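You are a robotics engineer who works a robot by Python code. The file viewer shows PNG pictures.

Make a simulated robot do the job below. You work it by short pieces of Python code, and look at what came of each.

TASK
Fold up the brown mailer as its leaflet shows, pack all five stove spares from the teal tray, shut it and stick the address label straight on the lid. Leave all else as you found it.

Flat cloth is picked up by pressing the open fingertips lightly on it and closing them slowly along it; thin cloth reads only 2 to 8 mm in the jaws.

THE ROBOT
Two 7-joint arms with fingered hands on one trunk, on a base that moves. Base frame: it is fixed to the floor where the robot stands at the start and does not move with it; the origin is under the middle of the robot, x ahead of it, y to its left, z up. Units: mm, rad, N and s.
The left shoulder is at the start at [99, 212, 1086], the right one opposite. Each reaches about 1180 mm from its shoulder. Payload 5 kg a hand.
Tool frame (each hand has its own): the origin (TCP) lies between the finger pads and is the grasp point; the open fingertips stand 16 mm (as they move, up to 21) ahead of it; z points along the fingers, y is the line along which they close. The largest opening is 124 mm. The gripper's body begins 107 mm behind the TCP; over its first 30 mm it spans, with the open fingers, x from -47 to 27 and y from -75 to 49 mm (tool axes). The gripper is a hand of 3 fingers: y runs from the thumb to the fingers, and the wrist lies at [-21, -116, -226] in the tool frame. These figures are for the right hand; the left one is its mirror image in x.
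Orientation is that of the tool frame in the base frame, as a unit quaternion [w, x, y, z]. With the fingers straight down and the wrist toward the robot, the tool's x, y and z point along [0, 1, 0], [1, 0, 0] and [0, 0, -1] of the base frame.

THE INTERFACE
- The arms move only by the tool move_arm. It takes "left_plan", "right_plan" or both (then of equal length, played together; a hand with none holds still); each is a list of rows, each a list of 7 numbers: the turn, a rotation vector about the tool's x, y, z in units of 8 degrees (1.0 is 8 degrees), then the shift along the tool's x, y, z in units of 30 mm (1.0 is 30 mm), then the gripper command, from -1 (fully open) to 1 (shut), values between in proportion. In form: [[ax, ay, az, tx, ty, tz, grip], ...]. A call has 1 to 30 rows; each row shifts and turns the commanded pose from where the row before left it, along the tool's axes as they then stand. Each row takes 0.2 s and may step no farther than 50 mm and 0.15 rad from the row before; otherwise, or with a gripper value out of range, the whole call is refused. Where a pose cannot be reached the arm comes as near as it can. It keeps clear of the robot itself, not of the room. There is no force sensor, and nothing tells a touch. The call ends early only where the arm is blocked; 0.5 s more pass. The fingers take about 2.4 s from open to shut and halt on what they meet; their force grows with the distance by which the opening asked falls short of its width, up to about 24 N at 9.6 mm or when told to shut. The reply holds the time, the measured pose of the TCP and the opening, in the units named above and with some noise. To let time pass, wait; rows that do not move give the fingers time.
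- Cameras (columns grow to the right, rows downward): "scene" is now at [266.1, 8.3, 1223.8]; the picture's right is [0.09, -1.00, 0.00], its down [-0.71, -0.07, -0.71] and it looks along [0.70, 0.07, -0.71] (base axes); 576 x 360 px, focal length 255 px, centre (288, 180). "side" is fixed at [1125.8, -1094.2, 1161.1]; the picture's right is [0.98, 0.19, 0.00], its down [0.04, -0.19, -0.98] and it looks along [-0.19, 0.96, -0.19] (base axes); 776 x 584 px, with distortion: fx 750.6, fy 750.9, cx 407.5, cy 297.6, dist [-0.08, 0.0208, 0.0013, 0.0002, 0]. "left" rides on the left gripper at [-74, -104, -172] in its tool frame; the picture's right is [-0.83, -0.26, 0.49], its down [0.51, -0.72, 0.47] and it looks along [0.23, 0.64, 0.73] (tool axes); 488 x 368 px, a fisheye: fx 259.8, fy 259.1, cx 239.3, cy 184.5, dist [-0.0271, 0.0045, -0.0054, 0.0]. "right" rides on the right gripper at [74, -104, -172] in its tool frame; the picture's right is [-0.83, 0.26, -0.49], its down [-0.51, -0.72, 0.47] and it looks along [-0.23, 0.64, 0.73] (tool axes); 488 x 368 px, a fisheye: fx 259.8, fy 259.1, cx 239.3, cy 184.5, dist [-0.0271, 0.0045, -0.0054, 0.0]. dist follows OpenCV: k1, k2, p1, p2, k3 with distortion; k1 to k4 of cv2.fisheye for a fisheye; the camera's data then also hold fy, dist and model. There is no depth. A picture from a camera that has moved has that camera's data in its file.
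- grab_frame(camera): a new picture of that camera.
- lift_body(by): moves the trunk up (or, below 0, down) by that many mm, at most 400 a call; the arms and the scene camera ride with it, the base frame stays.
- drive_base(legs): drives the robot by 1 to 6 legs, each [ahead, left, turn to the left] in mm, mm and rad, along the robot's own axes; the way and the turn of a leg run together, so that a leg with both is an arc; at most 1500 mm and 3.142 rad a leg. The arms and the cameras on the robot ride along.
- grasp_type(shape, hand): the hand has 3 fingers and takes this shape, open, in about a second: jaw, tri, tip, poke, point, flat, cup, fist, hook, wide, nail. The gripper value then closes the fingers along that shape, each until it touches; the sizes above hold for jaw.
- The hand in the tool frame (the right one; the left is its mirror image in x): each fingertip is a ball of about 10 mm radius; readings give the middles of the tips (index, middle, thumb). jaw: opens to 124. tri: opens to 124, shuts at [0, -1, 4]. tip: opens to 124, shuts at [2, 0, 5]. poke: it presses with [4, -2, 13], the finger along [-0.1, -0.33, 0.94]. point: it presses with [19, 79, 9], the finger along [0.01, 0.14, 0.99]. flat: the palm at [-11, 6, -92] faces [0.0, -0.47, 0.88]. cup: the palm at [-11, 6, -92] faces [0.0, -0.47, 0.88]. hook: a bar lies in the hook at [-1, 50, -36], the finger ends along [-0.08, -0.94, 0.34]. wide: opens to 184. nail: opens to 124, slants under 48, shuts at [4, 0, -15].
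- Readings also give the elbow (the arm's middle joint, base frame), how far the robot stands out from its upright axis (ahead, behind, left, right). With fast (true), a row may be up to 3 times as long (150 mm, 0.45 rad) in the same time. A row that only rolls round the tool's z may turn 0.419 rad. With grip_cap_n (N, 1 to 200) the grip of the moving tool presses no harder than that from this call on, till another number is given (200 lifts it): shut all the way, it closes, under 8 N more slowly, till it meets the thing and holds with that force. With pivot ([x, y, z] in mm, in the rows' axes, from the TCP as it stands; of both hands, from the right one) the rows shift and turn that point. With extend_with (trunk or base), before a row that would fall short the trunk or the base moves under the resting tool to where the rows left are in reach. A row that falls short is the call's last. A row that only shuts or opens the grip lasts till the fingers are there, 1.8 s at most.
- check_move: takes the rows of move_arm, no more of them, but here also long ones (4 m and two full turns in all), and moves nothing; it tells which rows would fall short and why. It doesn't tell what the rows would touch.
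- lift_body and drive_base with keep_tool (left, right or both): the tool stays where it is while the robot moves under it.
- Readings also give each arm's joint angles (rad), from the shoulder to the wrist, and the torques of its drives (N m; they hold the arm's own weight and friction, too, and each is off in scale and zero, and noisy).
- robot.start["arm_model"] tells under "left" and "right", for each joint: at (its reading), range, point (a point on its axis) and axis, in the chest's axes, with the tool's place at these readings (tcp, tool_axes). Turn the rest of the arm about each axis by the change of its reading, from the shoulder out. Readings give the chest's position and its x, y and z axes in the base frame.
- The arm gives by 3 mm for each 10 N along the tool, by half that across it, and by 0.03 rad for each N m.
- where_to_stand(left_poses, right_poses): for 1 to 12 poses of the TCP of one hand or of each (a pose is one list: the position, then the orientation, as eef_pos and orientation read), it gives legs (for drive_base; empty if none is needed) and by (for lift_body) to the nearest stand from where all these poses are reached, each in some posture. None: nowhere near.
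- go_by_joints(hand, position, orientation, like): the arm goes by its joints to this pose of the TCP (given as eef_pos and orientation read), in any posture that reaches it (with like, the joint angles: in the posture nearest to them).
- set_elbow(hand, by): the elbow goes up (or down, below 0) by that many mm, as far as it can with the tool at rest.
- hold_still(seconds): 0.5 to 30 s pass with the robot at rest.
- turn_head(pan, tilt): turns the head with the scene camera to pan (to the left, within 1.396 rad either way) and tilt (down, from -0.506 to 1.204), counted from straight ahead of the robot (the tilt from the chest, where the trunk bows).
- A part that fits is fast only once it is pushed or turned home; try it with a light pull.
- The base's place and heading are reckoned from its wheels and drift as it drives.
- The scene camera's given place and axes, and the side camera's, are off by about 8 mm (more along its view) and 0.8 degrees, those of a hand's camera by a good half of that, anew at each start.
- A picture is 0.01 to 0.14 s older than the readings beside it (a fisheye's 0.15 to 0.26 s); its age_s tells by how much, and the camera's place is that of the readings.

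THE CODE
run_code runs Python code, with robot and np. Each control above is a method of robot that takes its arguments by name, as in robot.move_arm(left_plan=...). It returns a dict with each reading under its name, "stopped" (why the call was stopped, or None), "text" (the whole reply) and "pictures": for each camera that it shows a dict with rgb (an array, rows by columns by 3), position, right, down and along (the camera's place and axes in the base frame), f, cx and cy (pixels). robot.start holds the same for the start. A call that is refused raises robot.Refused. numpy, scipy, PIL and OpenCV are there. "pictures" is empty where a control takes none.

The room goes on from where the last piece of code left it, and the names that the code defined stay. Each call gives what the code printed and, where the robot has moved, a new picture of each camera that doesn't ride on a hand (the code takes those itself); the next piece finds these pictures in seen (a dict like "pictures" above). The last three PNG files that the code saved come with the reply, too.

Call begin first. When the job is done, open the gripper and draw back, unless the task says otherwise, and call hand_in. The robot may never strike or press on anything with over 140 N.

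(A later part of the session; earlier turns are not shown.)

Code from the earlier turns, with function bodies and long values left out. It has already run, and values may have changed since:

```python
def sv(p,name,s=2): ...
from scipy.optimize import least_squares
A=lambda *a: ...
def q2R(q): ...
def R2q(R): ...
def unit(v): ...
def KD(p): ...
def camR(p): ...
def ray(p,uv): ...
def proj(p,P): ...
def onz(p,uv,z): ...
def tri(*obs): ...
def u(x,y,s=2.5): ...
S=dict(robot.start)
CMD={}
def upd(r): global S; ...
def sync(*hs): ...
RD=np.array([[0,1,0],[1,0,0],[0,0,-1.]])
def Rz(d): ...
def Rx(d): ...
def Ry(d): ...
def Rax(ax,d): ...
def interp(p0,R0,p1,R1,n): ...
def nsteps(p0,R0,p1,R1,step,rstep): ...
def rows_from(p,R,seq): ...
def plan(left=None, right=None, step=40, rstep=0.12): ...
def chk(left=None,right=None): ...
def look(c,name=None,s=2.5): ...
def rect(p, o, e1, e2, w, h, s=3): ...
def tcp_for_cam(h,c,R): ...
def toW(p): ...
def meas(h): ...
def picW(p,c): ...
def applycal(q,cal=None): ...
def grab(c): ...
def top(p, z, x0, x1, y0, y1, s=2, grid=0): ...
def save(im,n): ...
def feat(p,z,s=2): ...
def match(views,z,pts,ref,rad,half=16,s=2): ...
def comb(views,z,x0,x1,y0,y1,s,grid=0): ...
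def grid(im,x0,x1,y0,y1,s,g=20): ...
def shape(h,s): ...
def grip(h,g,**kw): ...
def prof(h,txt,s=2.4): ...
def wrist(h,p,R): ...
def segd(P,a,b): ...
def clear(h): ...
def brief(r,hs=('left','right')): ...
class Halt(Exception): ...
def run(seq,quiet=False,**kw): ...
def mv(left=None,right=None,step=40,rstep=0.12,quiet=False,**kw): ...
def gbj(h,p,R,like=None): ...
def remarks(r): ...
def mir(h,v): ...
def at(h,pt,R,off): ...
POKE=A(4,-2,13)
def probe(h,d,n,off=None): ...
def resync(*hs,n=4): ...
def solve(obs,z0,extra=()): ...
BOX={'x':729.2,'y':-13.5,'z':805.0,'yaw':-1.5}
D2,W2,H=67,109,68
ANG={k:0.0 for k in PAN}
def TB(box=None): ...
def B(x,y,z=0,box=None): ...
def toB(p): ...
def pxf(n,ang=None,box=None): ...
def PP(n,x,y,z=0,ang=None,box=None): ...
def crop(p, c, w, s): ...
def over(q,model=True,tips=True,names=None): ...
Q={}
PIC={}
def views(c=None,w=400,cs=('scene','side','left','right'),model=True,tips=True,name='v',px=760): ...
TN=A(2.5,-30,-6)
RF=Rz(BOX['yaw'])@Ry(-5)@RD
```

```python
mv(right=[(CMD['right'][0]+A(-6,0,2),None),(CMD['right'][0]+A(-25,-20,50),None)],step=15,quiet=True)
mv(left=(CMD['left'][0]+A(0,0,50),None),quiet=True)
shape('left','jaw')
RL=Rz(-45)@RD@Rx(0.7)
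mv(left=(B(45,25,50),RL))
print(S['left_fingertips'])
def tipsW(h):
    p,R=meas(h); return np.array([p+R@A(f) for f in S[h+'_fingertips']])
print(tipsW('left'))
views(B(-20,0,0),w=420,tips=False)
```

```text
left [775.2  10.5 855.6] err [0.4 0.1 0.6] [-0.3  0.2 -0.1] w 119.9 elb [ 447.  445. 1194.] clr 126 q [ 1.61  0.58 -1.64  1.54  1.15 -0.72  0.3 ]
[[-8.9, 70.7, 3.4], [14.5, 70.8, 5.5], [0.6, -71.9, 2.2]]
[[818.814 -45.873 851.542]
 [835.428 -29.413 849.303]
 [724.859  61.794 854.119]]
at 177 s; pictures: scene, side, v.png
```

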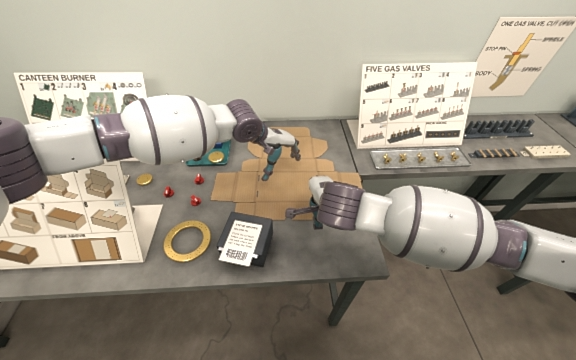

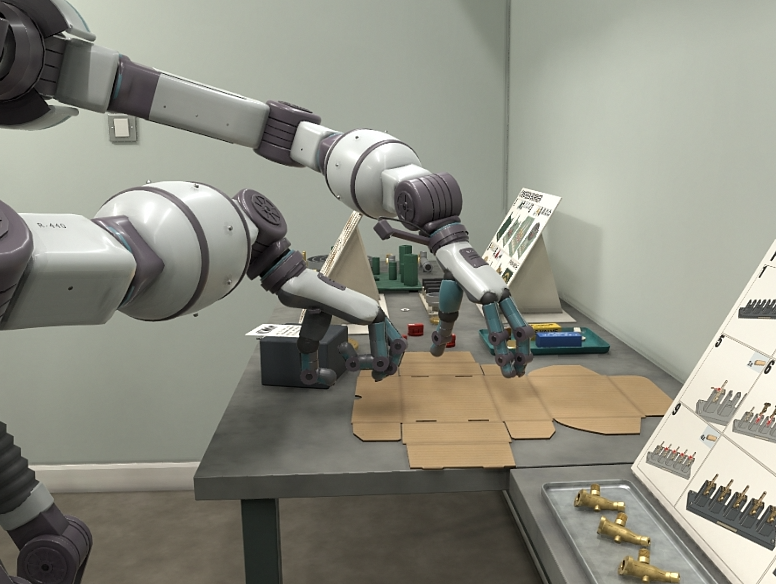

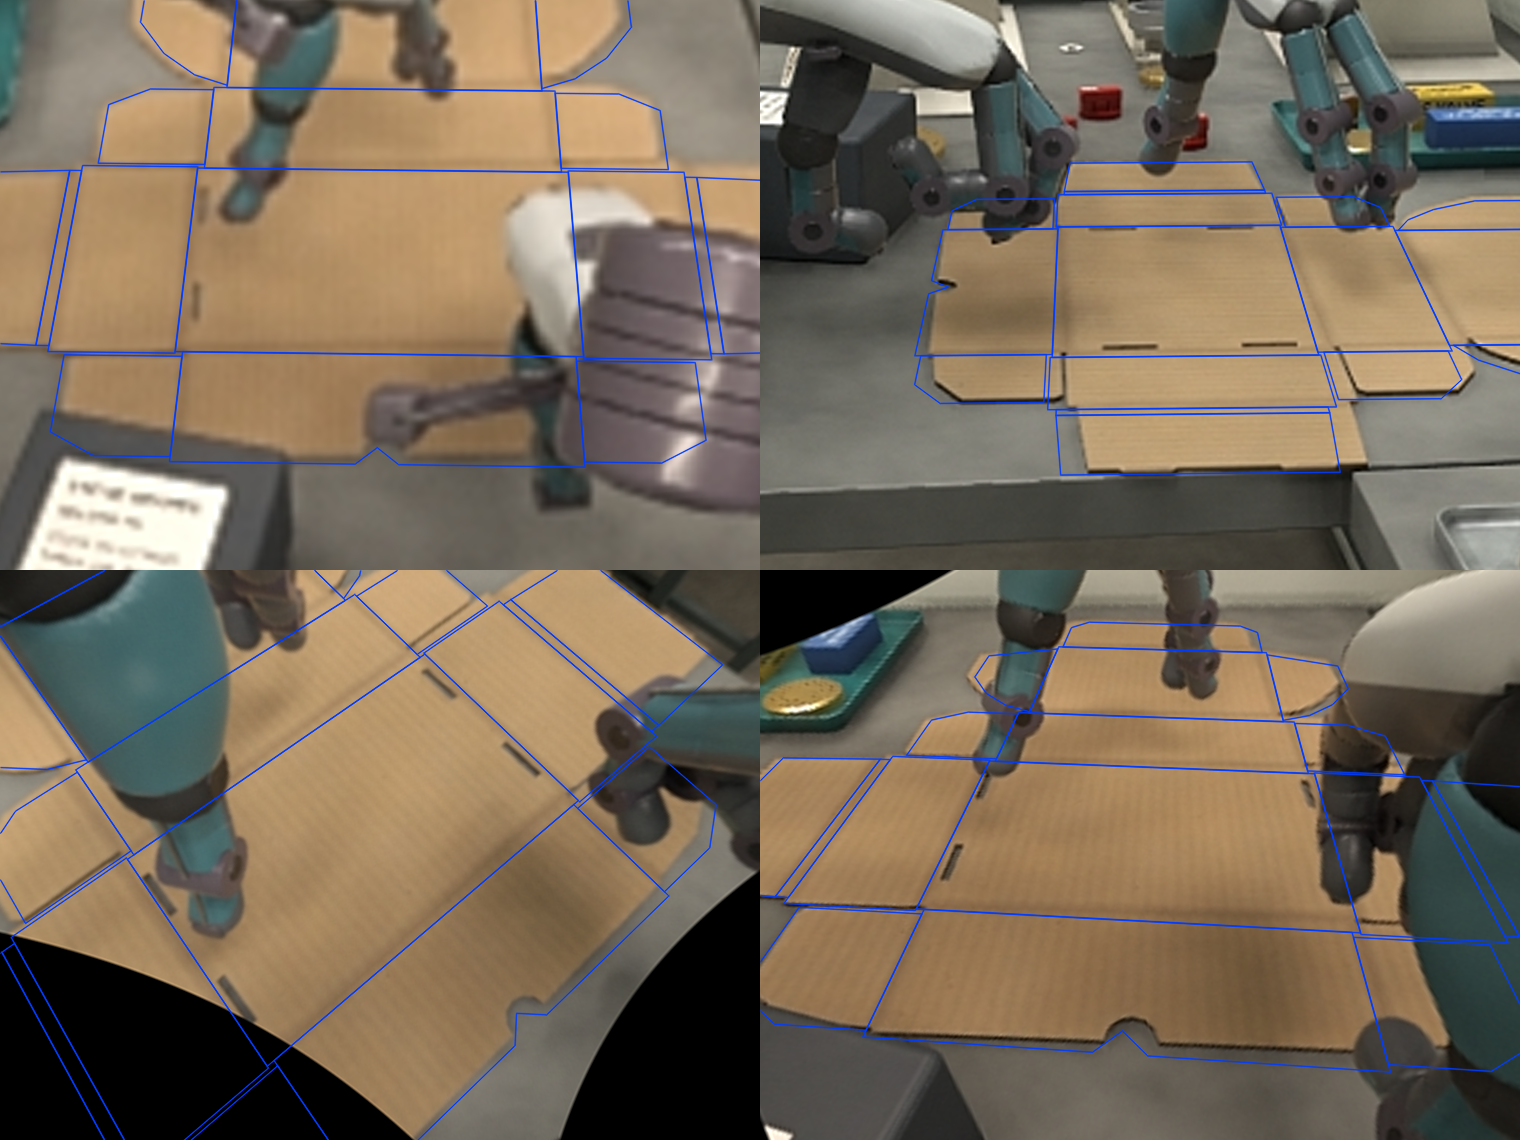

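```python
LAST={}
def views(c=None,w=400,cs=('scene','side','left','right'),model=True,tips=True,name='v',px=760,fresh=True):
    c=B(0,0,30) if c is None else c; ims=[]
    for k in cs:
        if fresh: PIC[k]=grab(k)
        Q[k]=crop(PIC[k],c,w,px/w); ims.append(over(Q[k],model,tips)[:int(px*0.75),:px])
    if len(ims)==3: ims.append(np.zeros_like(ims[0]))
    im=np.vstack([np.hstack(ims[:2]),np.hstack(ims[2:])]) if len(ims)==4 else np.hstack(ims)
    LAST.update(cs=cs,px=px); save(im,name)
LAST.update(cs=('scene','side','left','right'),px=760)
def pk(u_,v_):
    px=LAST['px']; py=int(px*.75); k=LAST['cs'][int(u_//px)+2*int(v_//py)]
    return Q[k],(u_%px,v_%py)
def T3(*uvs): 
    X,e=tri(*[pk(*uv) for uv in uvs]); return X,e
def fit(picks,free):
    def setp(x):
        for k,v in zip(free,x): (BOX if k in BOX else ANG)[k]=float(v)
    def res(x):
        setp(x); out=[]
        for n,xy,uv in picks:
            q,w=pk(*uv); o,d=ray(q,w); X=PP(n,*xy); out.append(np.cross(X-o,d))
        return np.concatenate(out)
    r=least_squares(res,[(BOX if k in BOX else ANG)[k] for k in free]); e=res(r.x).reshape(-1,3)
    print({k:round(float(v),1) for k,v in zip(free,r.x)},'res',np.linalg.norm(e,axis=1).round(1))
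SL={'LB':(35.5,102.5),'LF':(-35.5,102.5),'RB':(35.5,-102.5),'RF':(-35.5,-102.5)}
fit([('base',SL['RB'],(439,683)),('base',SL['RF'],(521,758)),('base',SL['LB'],(160,894)),('base',SL['LF'],(237,998)),('base',SL['LF'],(952,862)),('base',SL['RB'],(1308,792))],['x','y','yaw'])
RL=Rz(-45)@RD@Rx(-1.0)
mv(left=(B(45,25,24),RL),quiet=True)
print(tipsW('left'))
probe('left',(0,0,-2),7)
RF=Rz(BOX['yaw'])@Ry(-9)@RD
mv(right=(at('right',B(-136-12,-70,4),RF,TN),RF),step=15)
probe('right',(0,0,-1.5),7,TN)
views(B(-126,-70,10),w=160,cs=('side','right'))
```

```text
{'x': 735.1, 'y': -12.9, 'yaw': 0.1} res [0.4 0.3 1.  0.6 0.3 1.1]
[[822.334 -43.959 823.717]
 [839.01  -27.55  821.564]
 [728.461  63.803 822.483]]
[780.   12.2 827. ] err [0.5 0.2 0.1] tips [-8.9, 70.7, 3.4] [0.6, -71.9, 2.2] tq [41.57, 1.02, 18.71, 3.08, -0.02, 1.21, 0.19]
[780.   12.2 825. ] err [-0.7  0.4 -0.2] tips [-8.9, 70.7, 3.4] [0.6, -71.9, 2.2] tq [41.14, 0.22, 18.54, 2.9, 0.08, 1.23, 0.13]
[780.   12.2 823. ] err [-1.1  0.1  0.6] tips [-8.9, 70.7, 3.4] [0.6, -71.9, 2.2] tq [40.95, 1.03, 18.16, 2.92, 0.04, 1.24, 0.19]
[780.   12.2 821. ] err [-0.5  0.  -0.9] tips [-8.9, 70.7, 3.4] [0.6, -71.9, 2.2] tq [41.3, 0.67, 18.6, 3.16, -0.04, 1.28, 0.22]
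[780.   12.2 819. ] err [-0.3 -0.6 -0.7] tips [-8.9, 70.7, 3.4] [0.6, -71.9, 2.2] tq [41.78, 0.65, 18.5, 3.03, -0.01, 1.28, 0.23]
[780.   12.2 817. ] err [ 0.9 -0.5 -1.1] tips [-8.9, 70.7, 3.4] [0.6, -71.9, 2.2] tq [39.79, 1.13, 17.67, 3.25, 0.08, 1.06, 0.2]
[780.   12.2 815. ] err [-0.1 -0.2  2.8] tips [-8.9, 70.7, 3.4] [0.6, -71.9, 2.2] tq [38.64, 1.36, 16.41, 2.79, 0.0, 0.97, 0.25]
right [618.7 -86.5 808.7] err [ 0.9 -0.9  0.9] [-0.2 -0.   0. ] w 46.5 elb [ 313. -518. 1059.] clr 376 q [ 1.1   0.76 -1.37  2.08  0.11 -1.32  1.39]
[587.2 -83.2 807.5] err [-0.2 -0.4  1.5] tips [3.2, 34.9, -15.5] [2.9, -33.7, -16.5] tq [29.1, 6.97, 15.17, 8.7, -1.73, 0.83, 0.64]
[587.2 -83.2 806. ] err [ 0.3 -1.6 -0.1] tips [3.2, 34.9, -15.5] [2.9, -33.7, -16.5] tq [28.27, 6.75, 15.16, 8.41, -1.72, 0.89, 0.69]
[587.2 -83.2 804.5] err [-0.3 -1.1  0.4] tips [3.2, 34.9, -15.5] [2.9, -33.7, -16.5] tq [29.4, 7.27, 15.09, 8.73, -1.64, 0.77, 0.63]
[587.2 -83.2 803. ] err [ 0.5 -0.2 -0.1] tips [3.2, 34.9, -15.5] [2.9, -33.7, -16.5] tq [29.29, 7.09, 15.32, 9.05, -1.61, 0.79, 0.66]
[587.2 -83.2 801.5] err [ 0.1 -0.3  0.7] tips [3.2, 34.9, -15.5] [2.9, -33.7, -16.5] tq [29.0, 7.85, 15.47, 9.0, -1.77, 0.79, 0.68]
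[587.2 -83.2 800. ] err [ 0.4 -0.4  0.6] tips [3.2, 34.9, -15.5] [2.9, -33.7, -16.5] tq [28.03, 7.59, 14.3, 8.01, -1.32, 0.68, 0.53]
[587.2 -83.2 798.5] err [ 0.4 -1.8  1.7] tips [3.2, 34.9, -15.5] [2.5, -34.2, -17.4] tq [26.69, 7.28, 13.58, 7.8, -0.99, 0.77, 0.55]
at 188 s; pictures: scene, side, v.png
```

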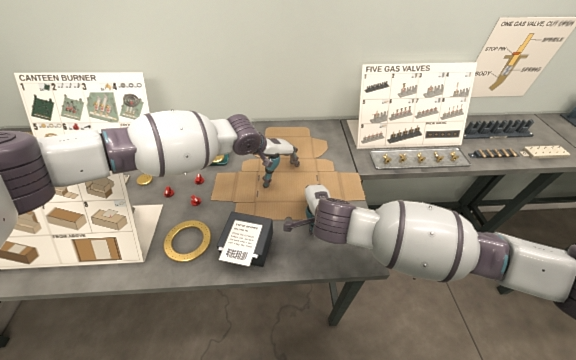

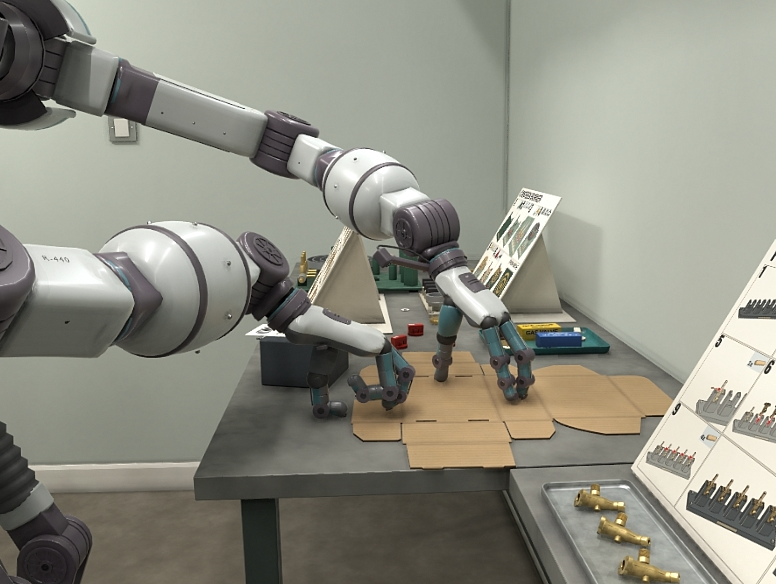

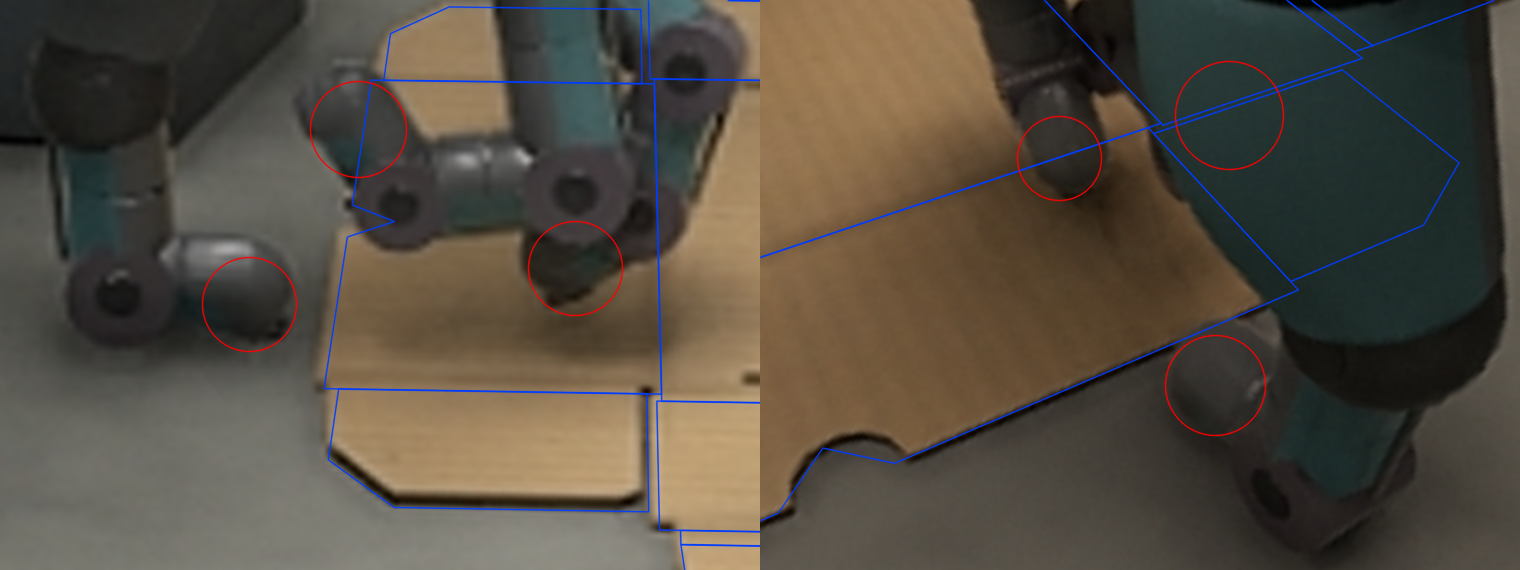

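```python
mv(left=(CMD['left'][0]+A(0,0,-2),None),quiet=True)
mv(right=(at('right',B(-136-12,-70,-5.7),RF,TN),RF),quiet=True)
probe('right',Rz(BOX['yaw'])@A(3,0,0),5,TN)
views(B(-126,-70,10),w=160,cs=('side','right'),name='v0')
def arcpt(r,th,by,z0=-5.0): return B(-D2-r*np.cos(np.radians(th)),by,z0+r*np.sin(np.radians(th)))
mv(right=[(at('right',arcpt(66,t,-70),RF,TN),RF) for t in (3,6,9,12)])
views(B(-126,-70,10),w=160,cs=('side','right'))
```

```text
[590.2 -83.2 799.3] err [-1.8 -1.1  2.5] tips [3.2, 34.9, -15.5] [3.1, -36.1, -15.8] tq [27.63, 7.86, 14.08, 6.63, -1.37, 0.81, 0.5]
[593.2 -83.2 799.3] err [-0.1 -1.4  2.1] tips [3.2, 34.9, -15.5] [2.5, -35.2, -16.3] tq [27.51, 7.81, 14.22, 7.3, -1.57, 0.82, 0.65]
[596.2 -83.2 799.3] err [-0.4 -0.6  1.5] tips [3.2, 34.9, -15.5] [2.7, -33.7, -16.7] tq [29.63, 7.11, 15.28, 7.39, -1.72, 0.76, 0.57]
[599.2 -83.2 799.3] err [-0.7 -1.7  2.1] tips [3.2, 34.9, -15.5] [2.8, -33.8, -16.5] tq [29.78, 7.5, 15.47, 6.49, -1.99, 1.15, 0.67]
[602.2 -83.2 799.3] err [-0.5 -0.6  1. ] tips [3.2, 34.9, -15.5] [4.0, -34.2, -17.7] tq [29.94, 6.2, 16.12, 7.47, -2.09, 1.24, 0.74]
right [634.9 -86.6 813.6] err [ 0.7 -1.   1.1] [-0.1 -0.   0.1] w 47.2 elb [ 313. -516. 1059.] clr 363 q [ 1.1   0.75 -1.34  2.05  0.13 -1.3   1.36]
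at 196 s; pictures: scene, side, v0.png, v.png
```

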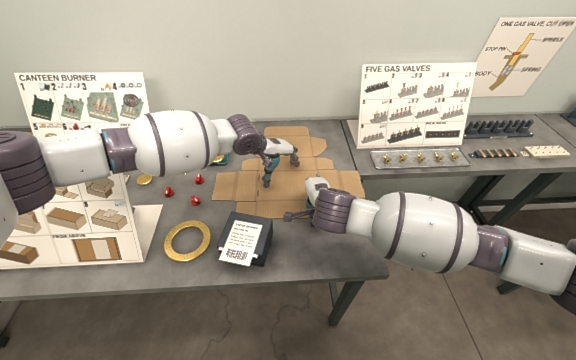

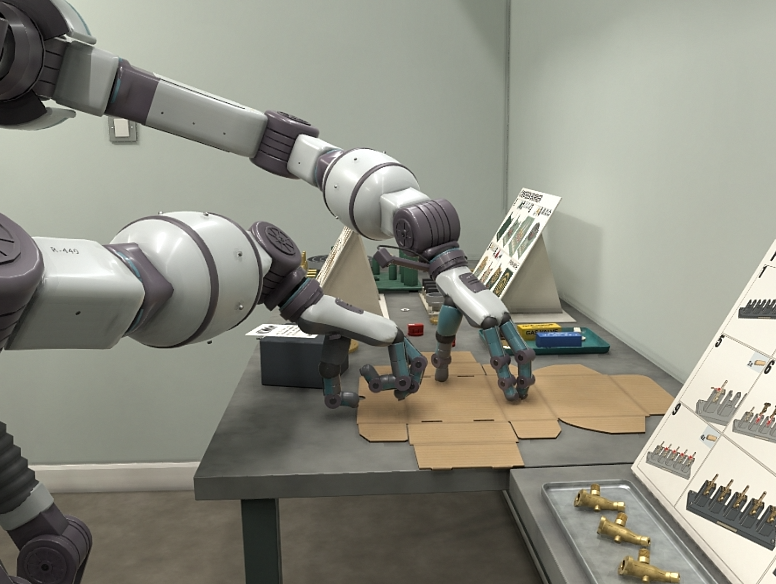

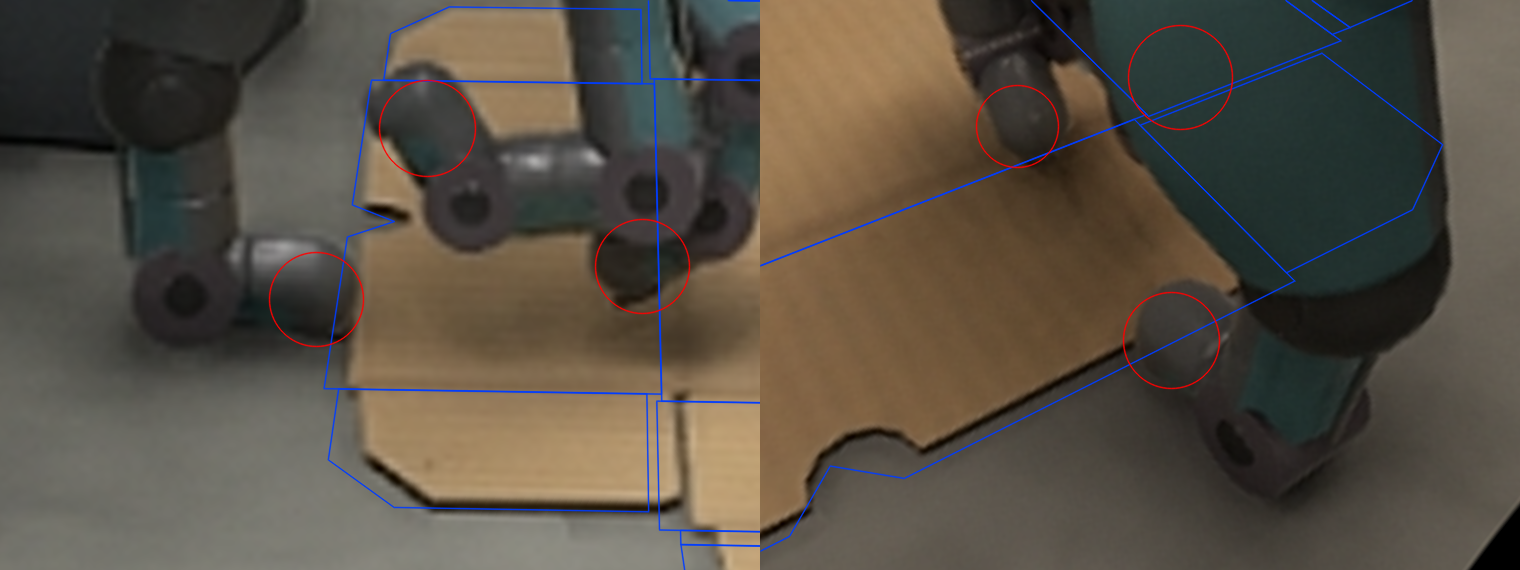

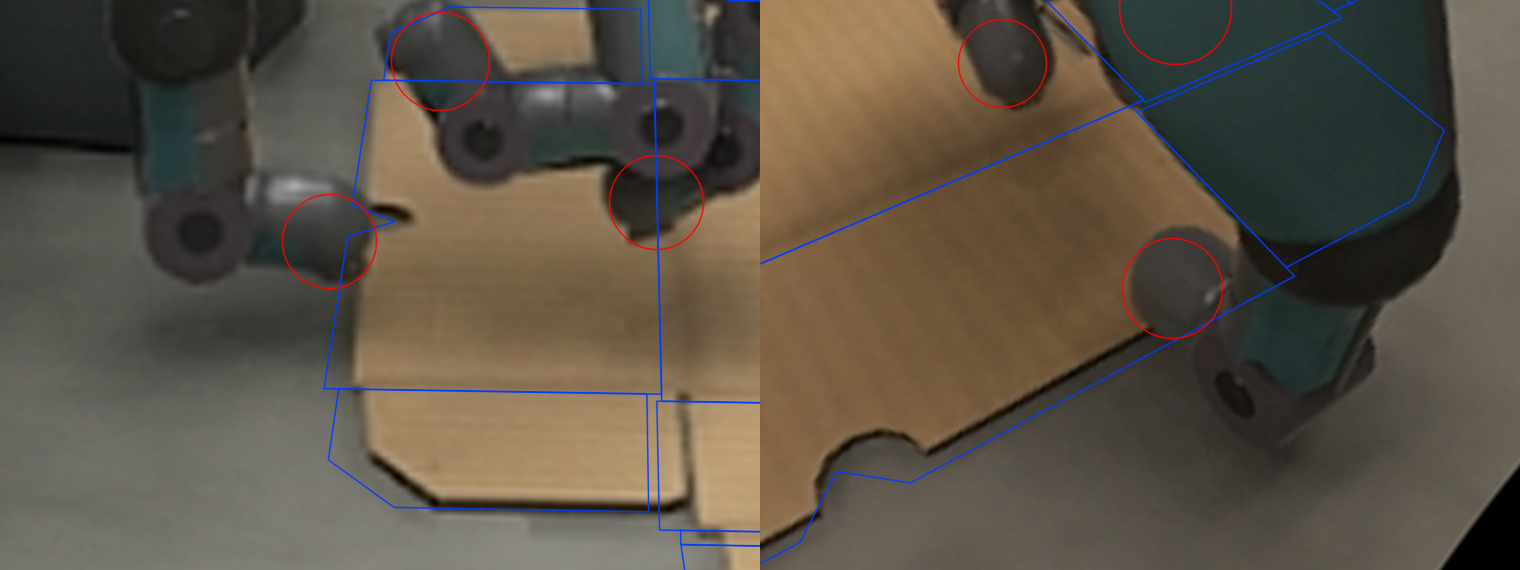

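```python
r=upd(robot.hold_still(seconds=0.5)); brief(r); print(S['left_fingertips'],tipsW('left'),S['left_joint torques'])
views(B(45,25,10),w=200,cs=('side','right','left','scene'),model=False)
```

```text
left [780.   13.  817.2] err [-0.1  0.9  4.2] [-0.1 -0.2  0.2] w 112.2 elb [ 442.  440. 1175.] clr 110 q [ 1.56  0.57 -1.65  1.49  1.1  -0.64  0.3 ]
right [634.8 -86.6 813.4] err [ 0.6 -0.9  0.9] [-0.2 -0.1  0. ] w 47.2 elb [ 313. -516. 1059.] clr 363 q [ 1.1   0.75 -1.34  2.05  0.13 -1.3   1.36]
[[-8.9, 70.7, 3.4], [15.4, 72.3, 4.8], [-1.6, -68.2, 1.6]] [[823.899 -43.171 815.308]
 [842.184 -27.081 813.988]
 [730.511  59.917 814.127]] [36.64, 0.04, 14.66, 2.96, 0.11, 0.61, 0.16]
at 199 s; pictures: scene, side, v.png
```

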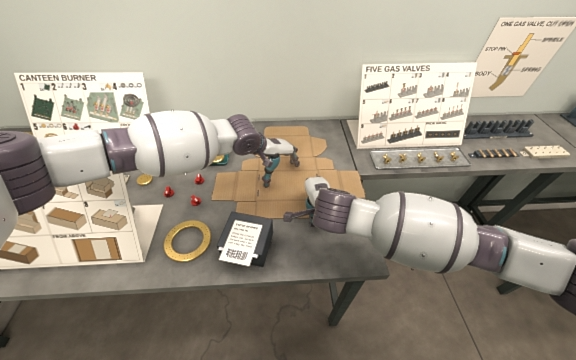

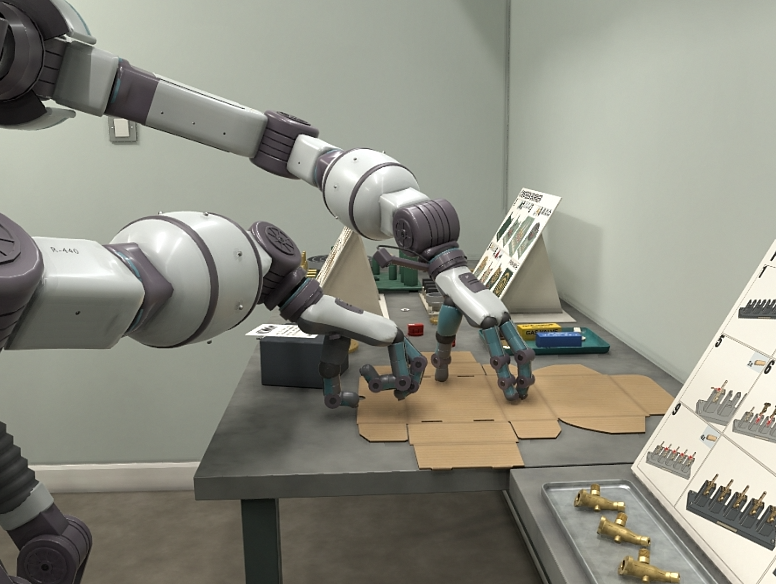

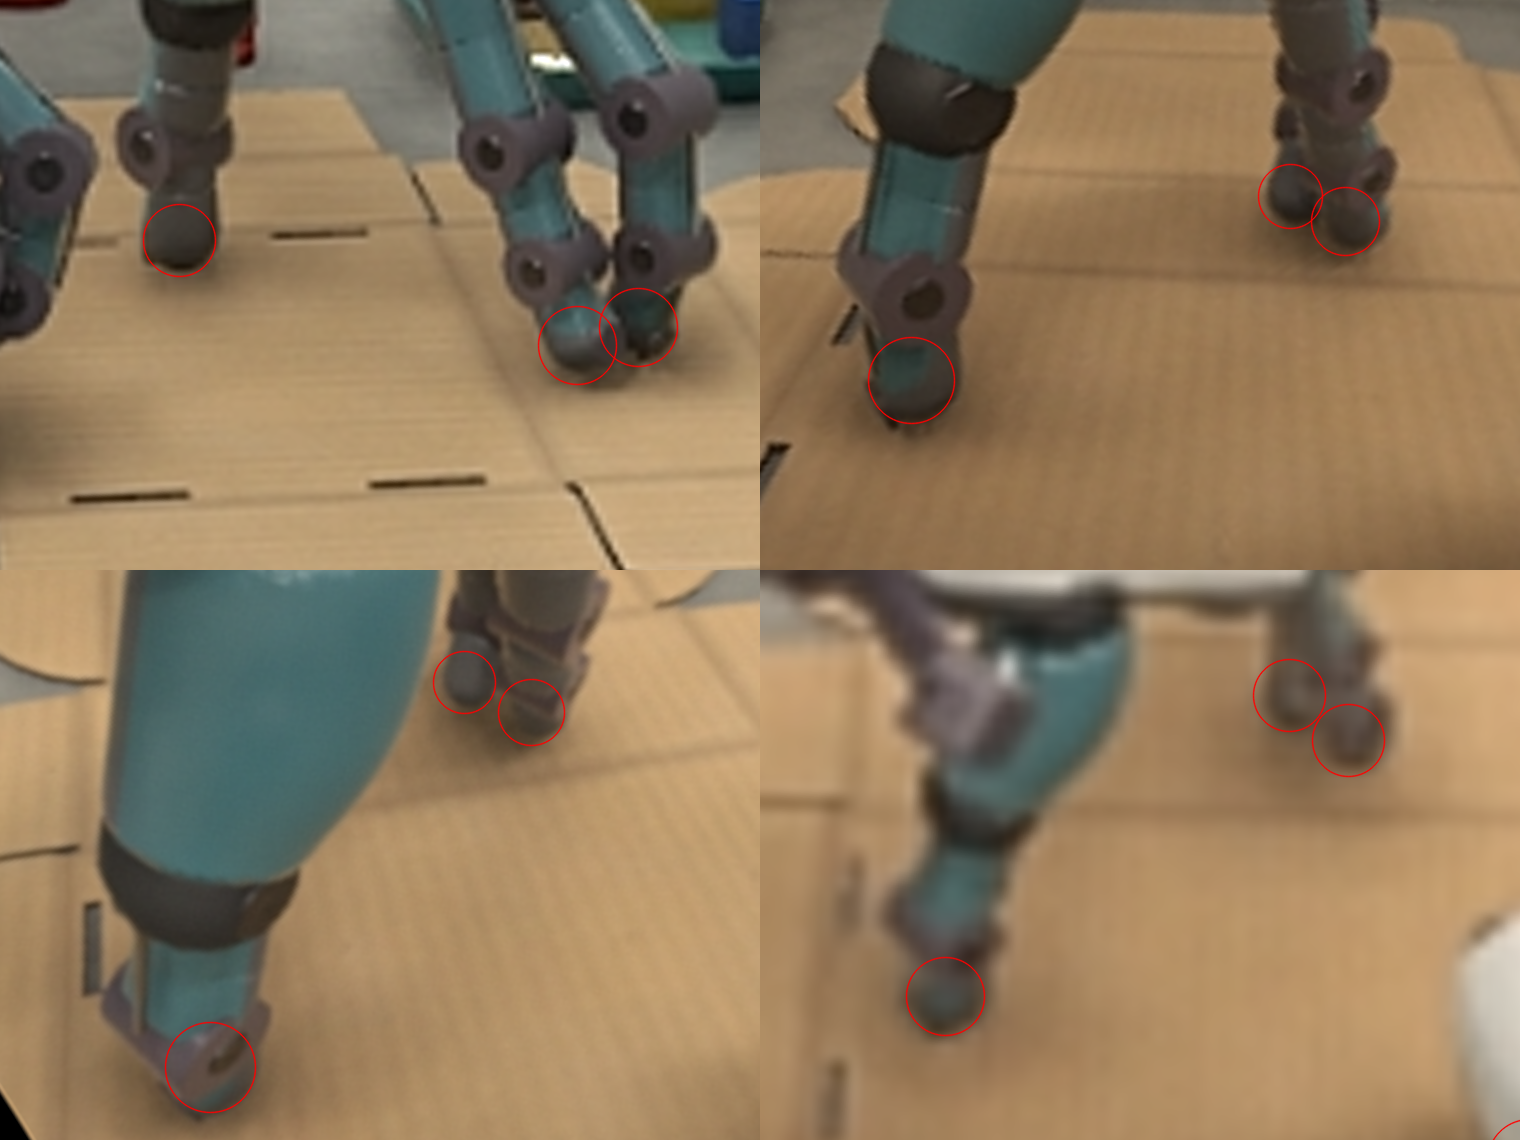

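```python
mv(right=(CMD['right'][0]+A(-30,-25,40),None),quiet=True)
mv(left=(CMD['left'][0]+A(0,0,45),None),quiet=True)
shape('left','poke')
RL=Rz(-60)@RD
mv(left=(at('left',B(35,-50,30),RL,POKE),RL))
views(B(-20,0,0),w=420,tips=False)
```

```text
left [774.8 -62.6 848.3] err [ 0.1 -0.   0.3] [-0.3 -0.1 -0.4] w 0.0 elb [ 472.  388. 1188.] clr 143 q [ 1.61  0.46 -1.66  1.41  1.4  -0.68 -0.09]
at 206 s; pictures: scene, side, v.png
```

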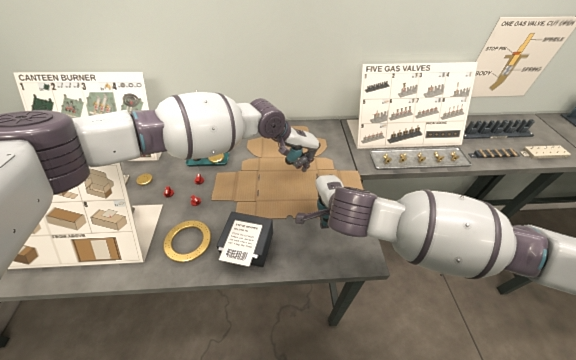

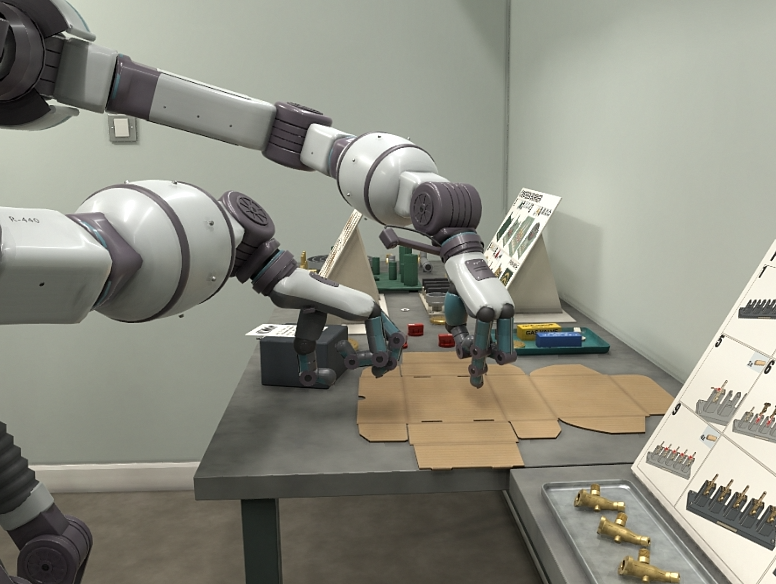

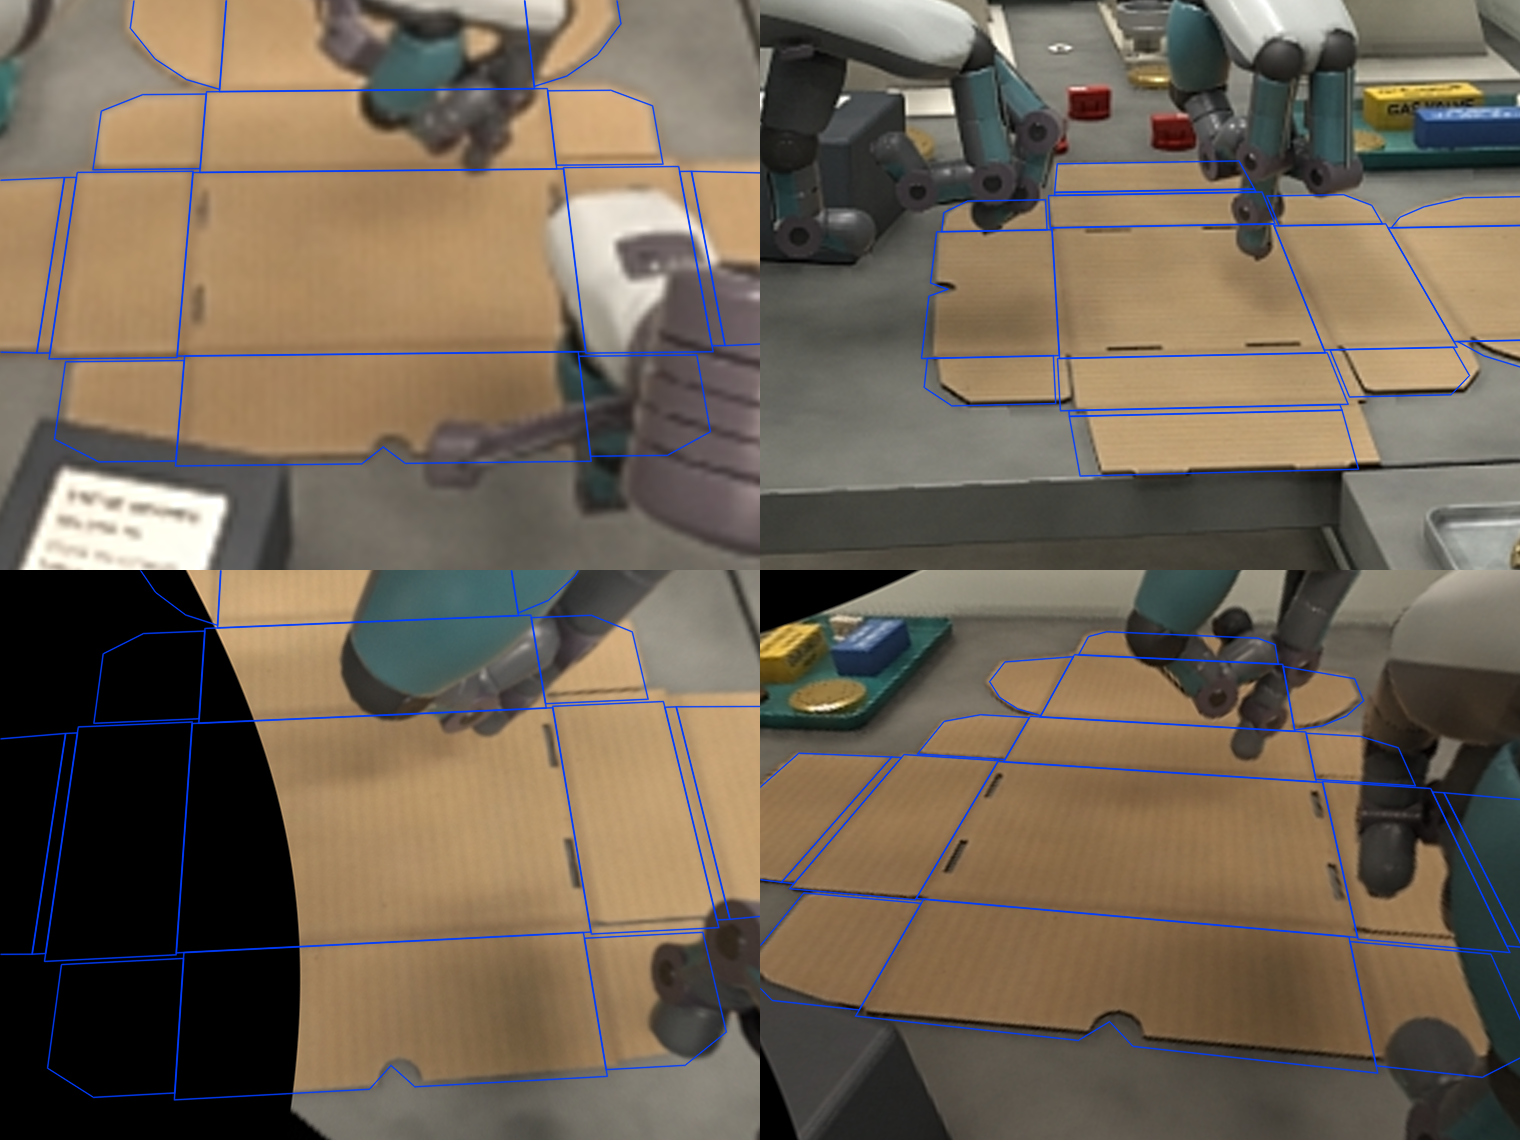

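```python
fit([('base',SL['RB'],(551,745)),('base',SL['RF'],(572,862)),('base',SL['LB'],(993,785)),('base',SL['LF'],(955,856)),('base',SL['RF'],(1335,881)),('base',SL['RB'],(1317,804))],['x','y','yaw'])
mv(left=(CMD['left'][0]+A(-20,60,20),None),quiet=True)
shape('left','point')
PT=A(18.8,76.5,-1.5)   # centre of the pointing fingertip's ball
def Rh(yaw,pitch=0,roll=0):
    # fingers down, tool y toward yaw; pitch>0 swings the fingers forward (wrist lower)
    return Rz(yaw)@Rx(roll)@Ry(-pitch)@RD
RL=Rh(-55,10)
mv(left=(at('left',B(30,-50,25),RL,PT),RL)); print(S['left_fingertips'])
probe('left',(0,0,-3),7,PT)
views(B(30,-50,10),w=160,cs=('side','right'))
```

```text
{'x': 739.3, 'y': -14.2, 'yaw': 1.3} res [1.2 0.8 0.6 0.6 0.7 0.3]
left [742.4   8.9 817.4] err [-0.4  0.1  2.2] [-0.2 -0.2 -0.3] w 0.0 elb [ 412.  474. 1158.] clr 98 q [ 1.48  0.67 -1.62  1.59  1.2  -0.45  0.03]
[[-19.2, 77.3, -0.2], [13.9, -8.8, -68.5], [-23.2, 37.1, -33.2]]
[770.4 -63.5 827. ] err [ 1.4 -0.7 -0.9] tips [-19.2, 77.3, -0.2] [-23.2, 37.1, -33.2] tq [37.94, 3.44, 18.23, 4.26, 0.28, 1.43, 0.26]
[770.4 -63.5 824. ] err [ 1.2 -0.3 -0.5] tips [-19.2, 77.3, -0.2] [-23.2, 37.1, -33.2] tq [38.0, 2.08, 18.27, 4.33, 0.36, 1.58, 0.18]
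[770.4 -63.5 821. ] err [0.9 0.9 0.2] tips [-19.2, 77.3, -0.2] [-23.2, 37.1, -33.2] tq [38.27, 2.63, 17.9, 4.46, 0.21, 1.37, 0.2]
[770.4 -63.5 818. ] err [1.1 0.5 1.5] tips [-19.2, 77.3, -0.2] [-23.2, 37.1, -33.2] tq [38.24, 2.16, 18.21, 3.96, 0.22, 1.36, 0.27]
[770.4 -63.5 815. ] err [ 0.8  0.6 -0.5] tips [-19.2, 77.3, -0.2] [-23.2, 37.1, -33.2] tq [38.38, 2.89, 18.48, 4.63, 0.22, 1.51, 0.31]
[770.4 -63.5 812. ] err [-0.2 -0.3  0.1] tips [-19.2, 77.3, -0.2] [-23.2, 37.1, -33.2] tq [37.39, 2.37, 17.55, 4.13, 0.29, 1.29, 0.2]
[770.4 -63.5 809. ] err [0.9 0.7 1.5] tips [-18.9, 78.6, -0.7] [-23.2, 37.1, -33.2] tq [35.94, 2.62, 16.25, 3.57, 0.21, 0.81, 0.17]
at 215 s; pictures: scene, side, v.png
```

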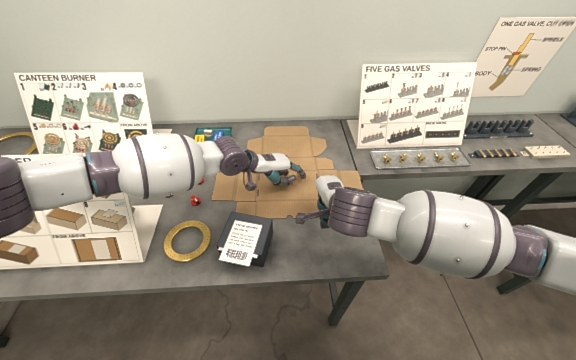

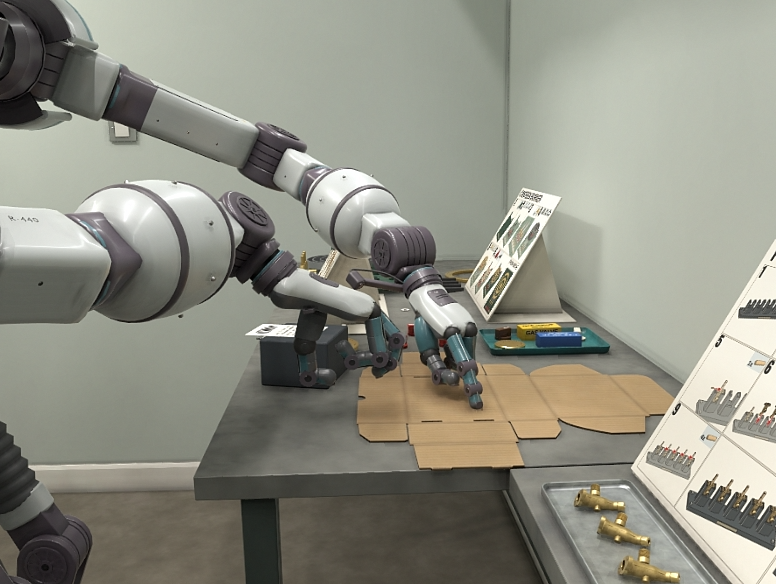

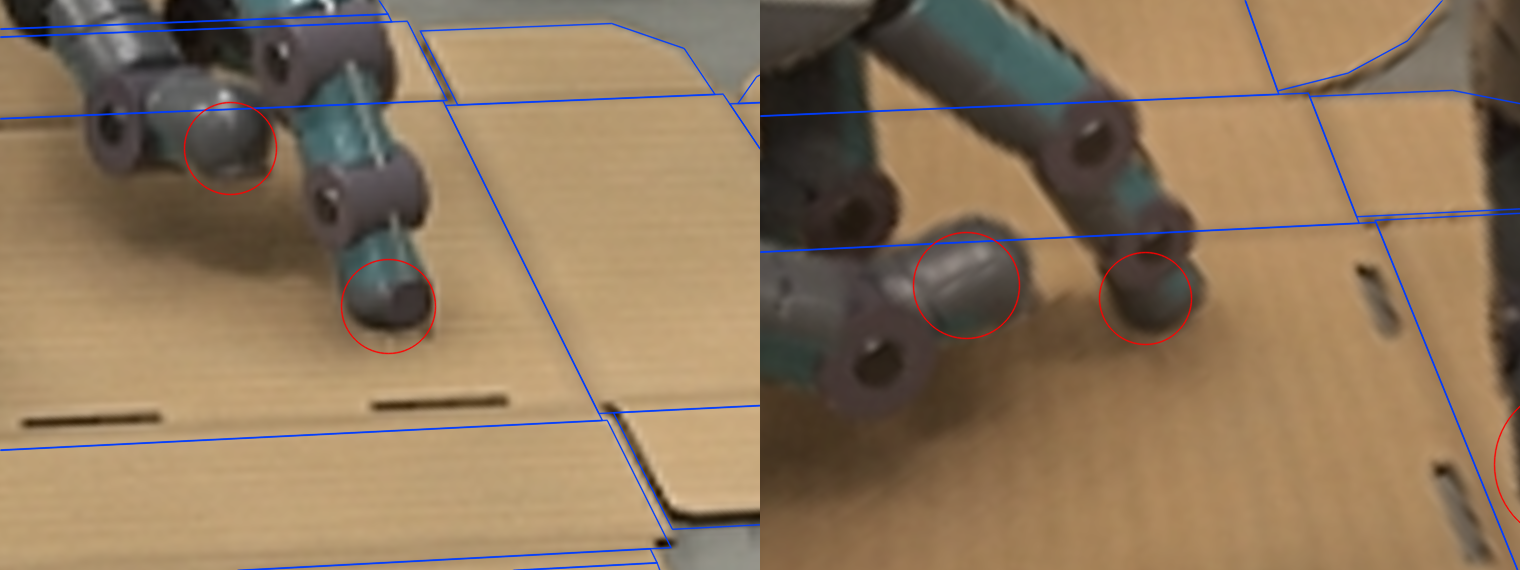

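```python
probe('left',(0,0,-2),3,PT)
RF=Rz(BOX['yaw'])@Ry(-9)@RD
mv(right=[(at('right',B(-136-12,-50,20),RF,TN),RF),(at('right',B(-136-10,-50,2),RF,TN),RF)],step=15)
mv(right=(at('right',B(-136-10,-50,-5.7),RF,TN),RF),step=3,quiet=True)
probe('right',Rz(BOX['yaw'])@A(2,0,0),6,TN)
views(B(-126,-50,10),w=120,cs=('side','right'),name='v0')
mv(right=[(at('right',arcpt(66.5,t,-50),RF,TN),RF) for t in (1,2,3,5,7,9,12)])
views(B(-126,-50,10),w=120,cs=('side','right'))
```

```text
[770.4 -63.5 807. ] err [-1.9 -0.1  3.6] tips [-19.1, 79.0, -1.3] [-23.2, 37.1, -33.2] tq [34.56, 2.98, 15.0, 3.45, 0.2, 0.43, 0.04]
[770.4 -63.5 805. ] err [-1.7 -0.1  5.5] tips [-18.8, 78.1, -0.7] [-23.2, 37.1, -33.2] tq [33.01, 3.18, 13.32, 3.09, -0.01, 0.1, 0.1]
[770.4 -63.5 803. ] err [ 0.1 -0.7  6. ] tips [-19.2, 77.4, -1.2] [-23.2, 37.1, -33.2] tq [32.5, 3.28, 12.42, 3.09, 0.1, -0.28, 0.02]
right [625.6 -70.1 805.5] err [ 0.6 -0.9 -0.3] [-0.3  0.   0.3] w 47.2 elb [ 319. -509. 1050.] clr 380 q [ 1.1   0.73 -1.36  2.05  0.12 -1.31  1.37]
[596.4 -67.4 799.3] err [ 0.5 -1.1  2.3] tips [3.2, 34.9, -15.5] [2.7, -34.1, -16.7] tq [29.9, 7.01, 14.76, 8.46, -1.62, 0.77, 0.68]
[598.4 -67.3 799.3] err [-0.4 -0.8  2.2] tips [3.2, 34.9, -15.5] [3.0, -35.1, -16.3] tq [29.01, 6.58, 14.6, 7.0, -1.43, 0.85, 0.56]
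[600.4 -67.3 799.3] err [ 0.6 -1.   1.4] tips [3.2, 34.9, -15.5] [3.4, -33.5, -16.7] tq [28.44, 7.09, 14.41, 7.54, -1.54, 0.95, 0.65]
[602.4 -67.3 799.3] err [-1.8 -0.2  1.9] tips [3.2, 34.9, -15.5] [3.4, -33.5, -16.7] tq [29.54, 6.7, 15.52, 6.78, -2.0, 0.69, 0.61]
[604.4 -67.2 799.3] err [-1.6 -0.7  3. ] tips [3.2, 34.9, -15.5] [2.9, -34.9, -15.5] tq [31.43, 7.17, 16.25, 5.6, -2.3, 0.75, 0.57]
[606.4 -67.2 799.3] err [-2.3  0.7  2.1] tips [3.2, 34.9, -15.5] [2.8, -35.1, -17.7] tq [31.61, 6.55, 17.05, 6.06, -2.48, 1.11, 0.66]
right [639.1 -69.6 813.4] err [ 0.1 -0.6  0.8] [-0.3  0.   0.3] w 46.5 elb [ 324. -503. 1056.] clr 369 q [ 1.12  0.73 -1.35  2.03  0.14 -1.3   1.35]
at 226 s; pictures: scene, side, v0.png, v.png
```

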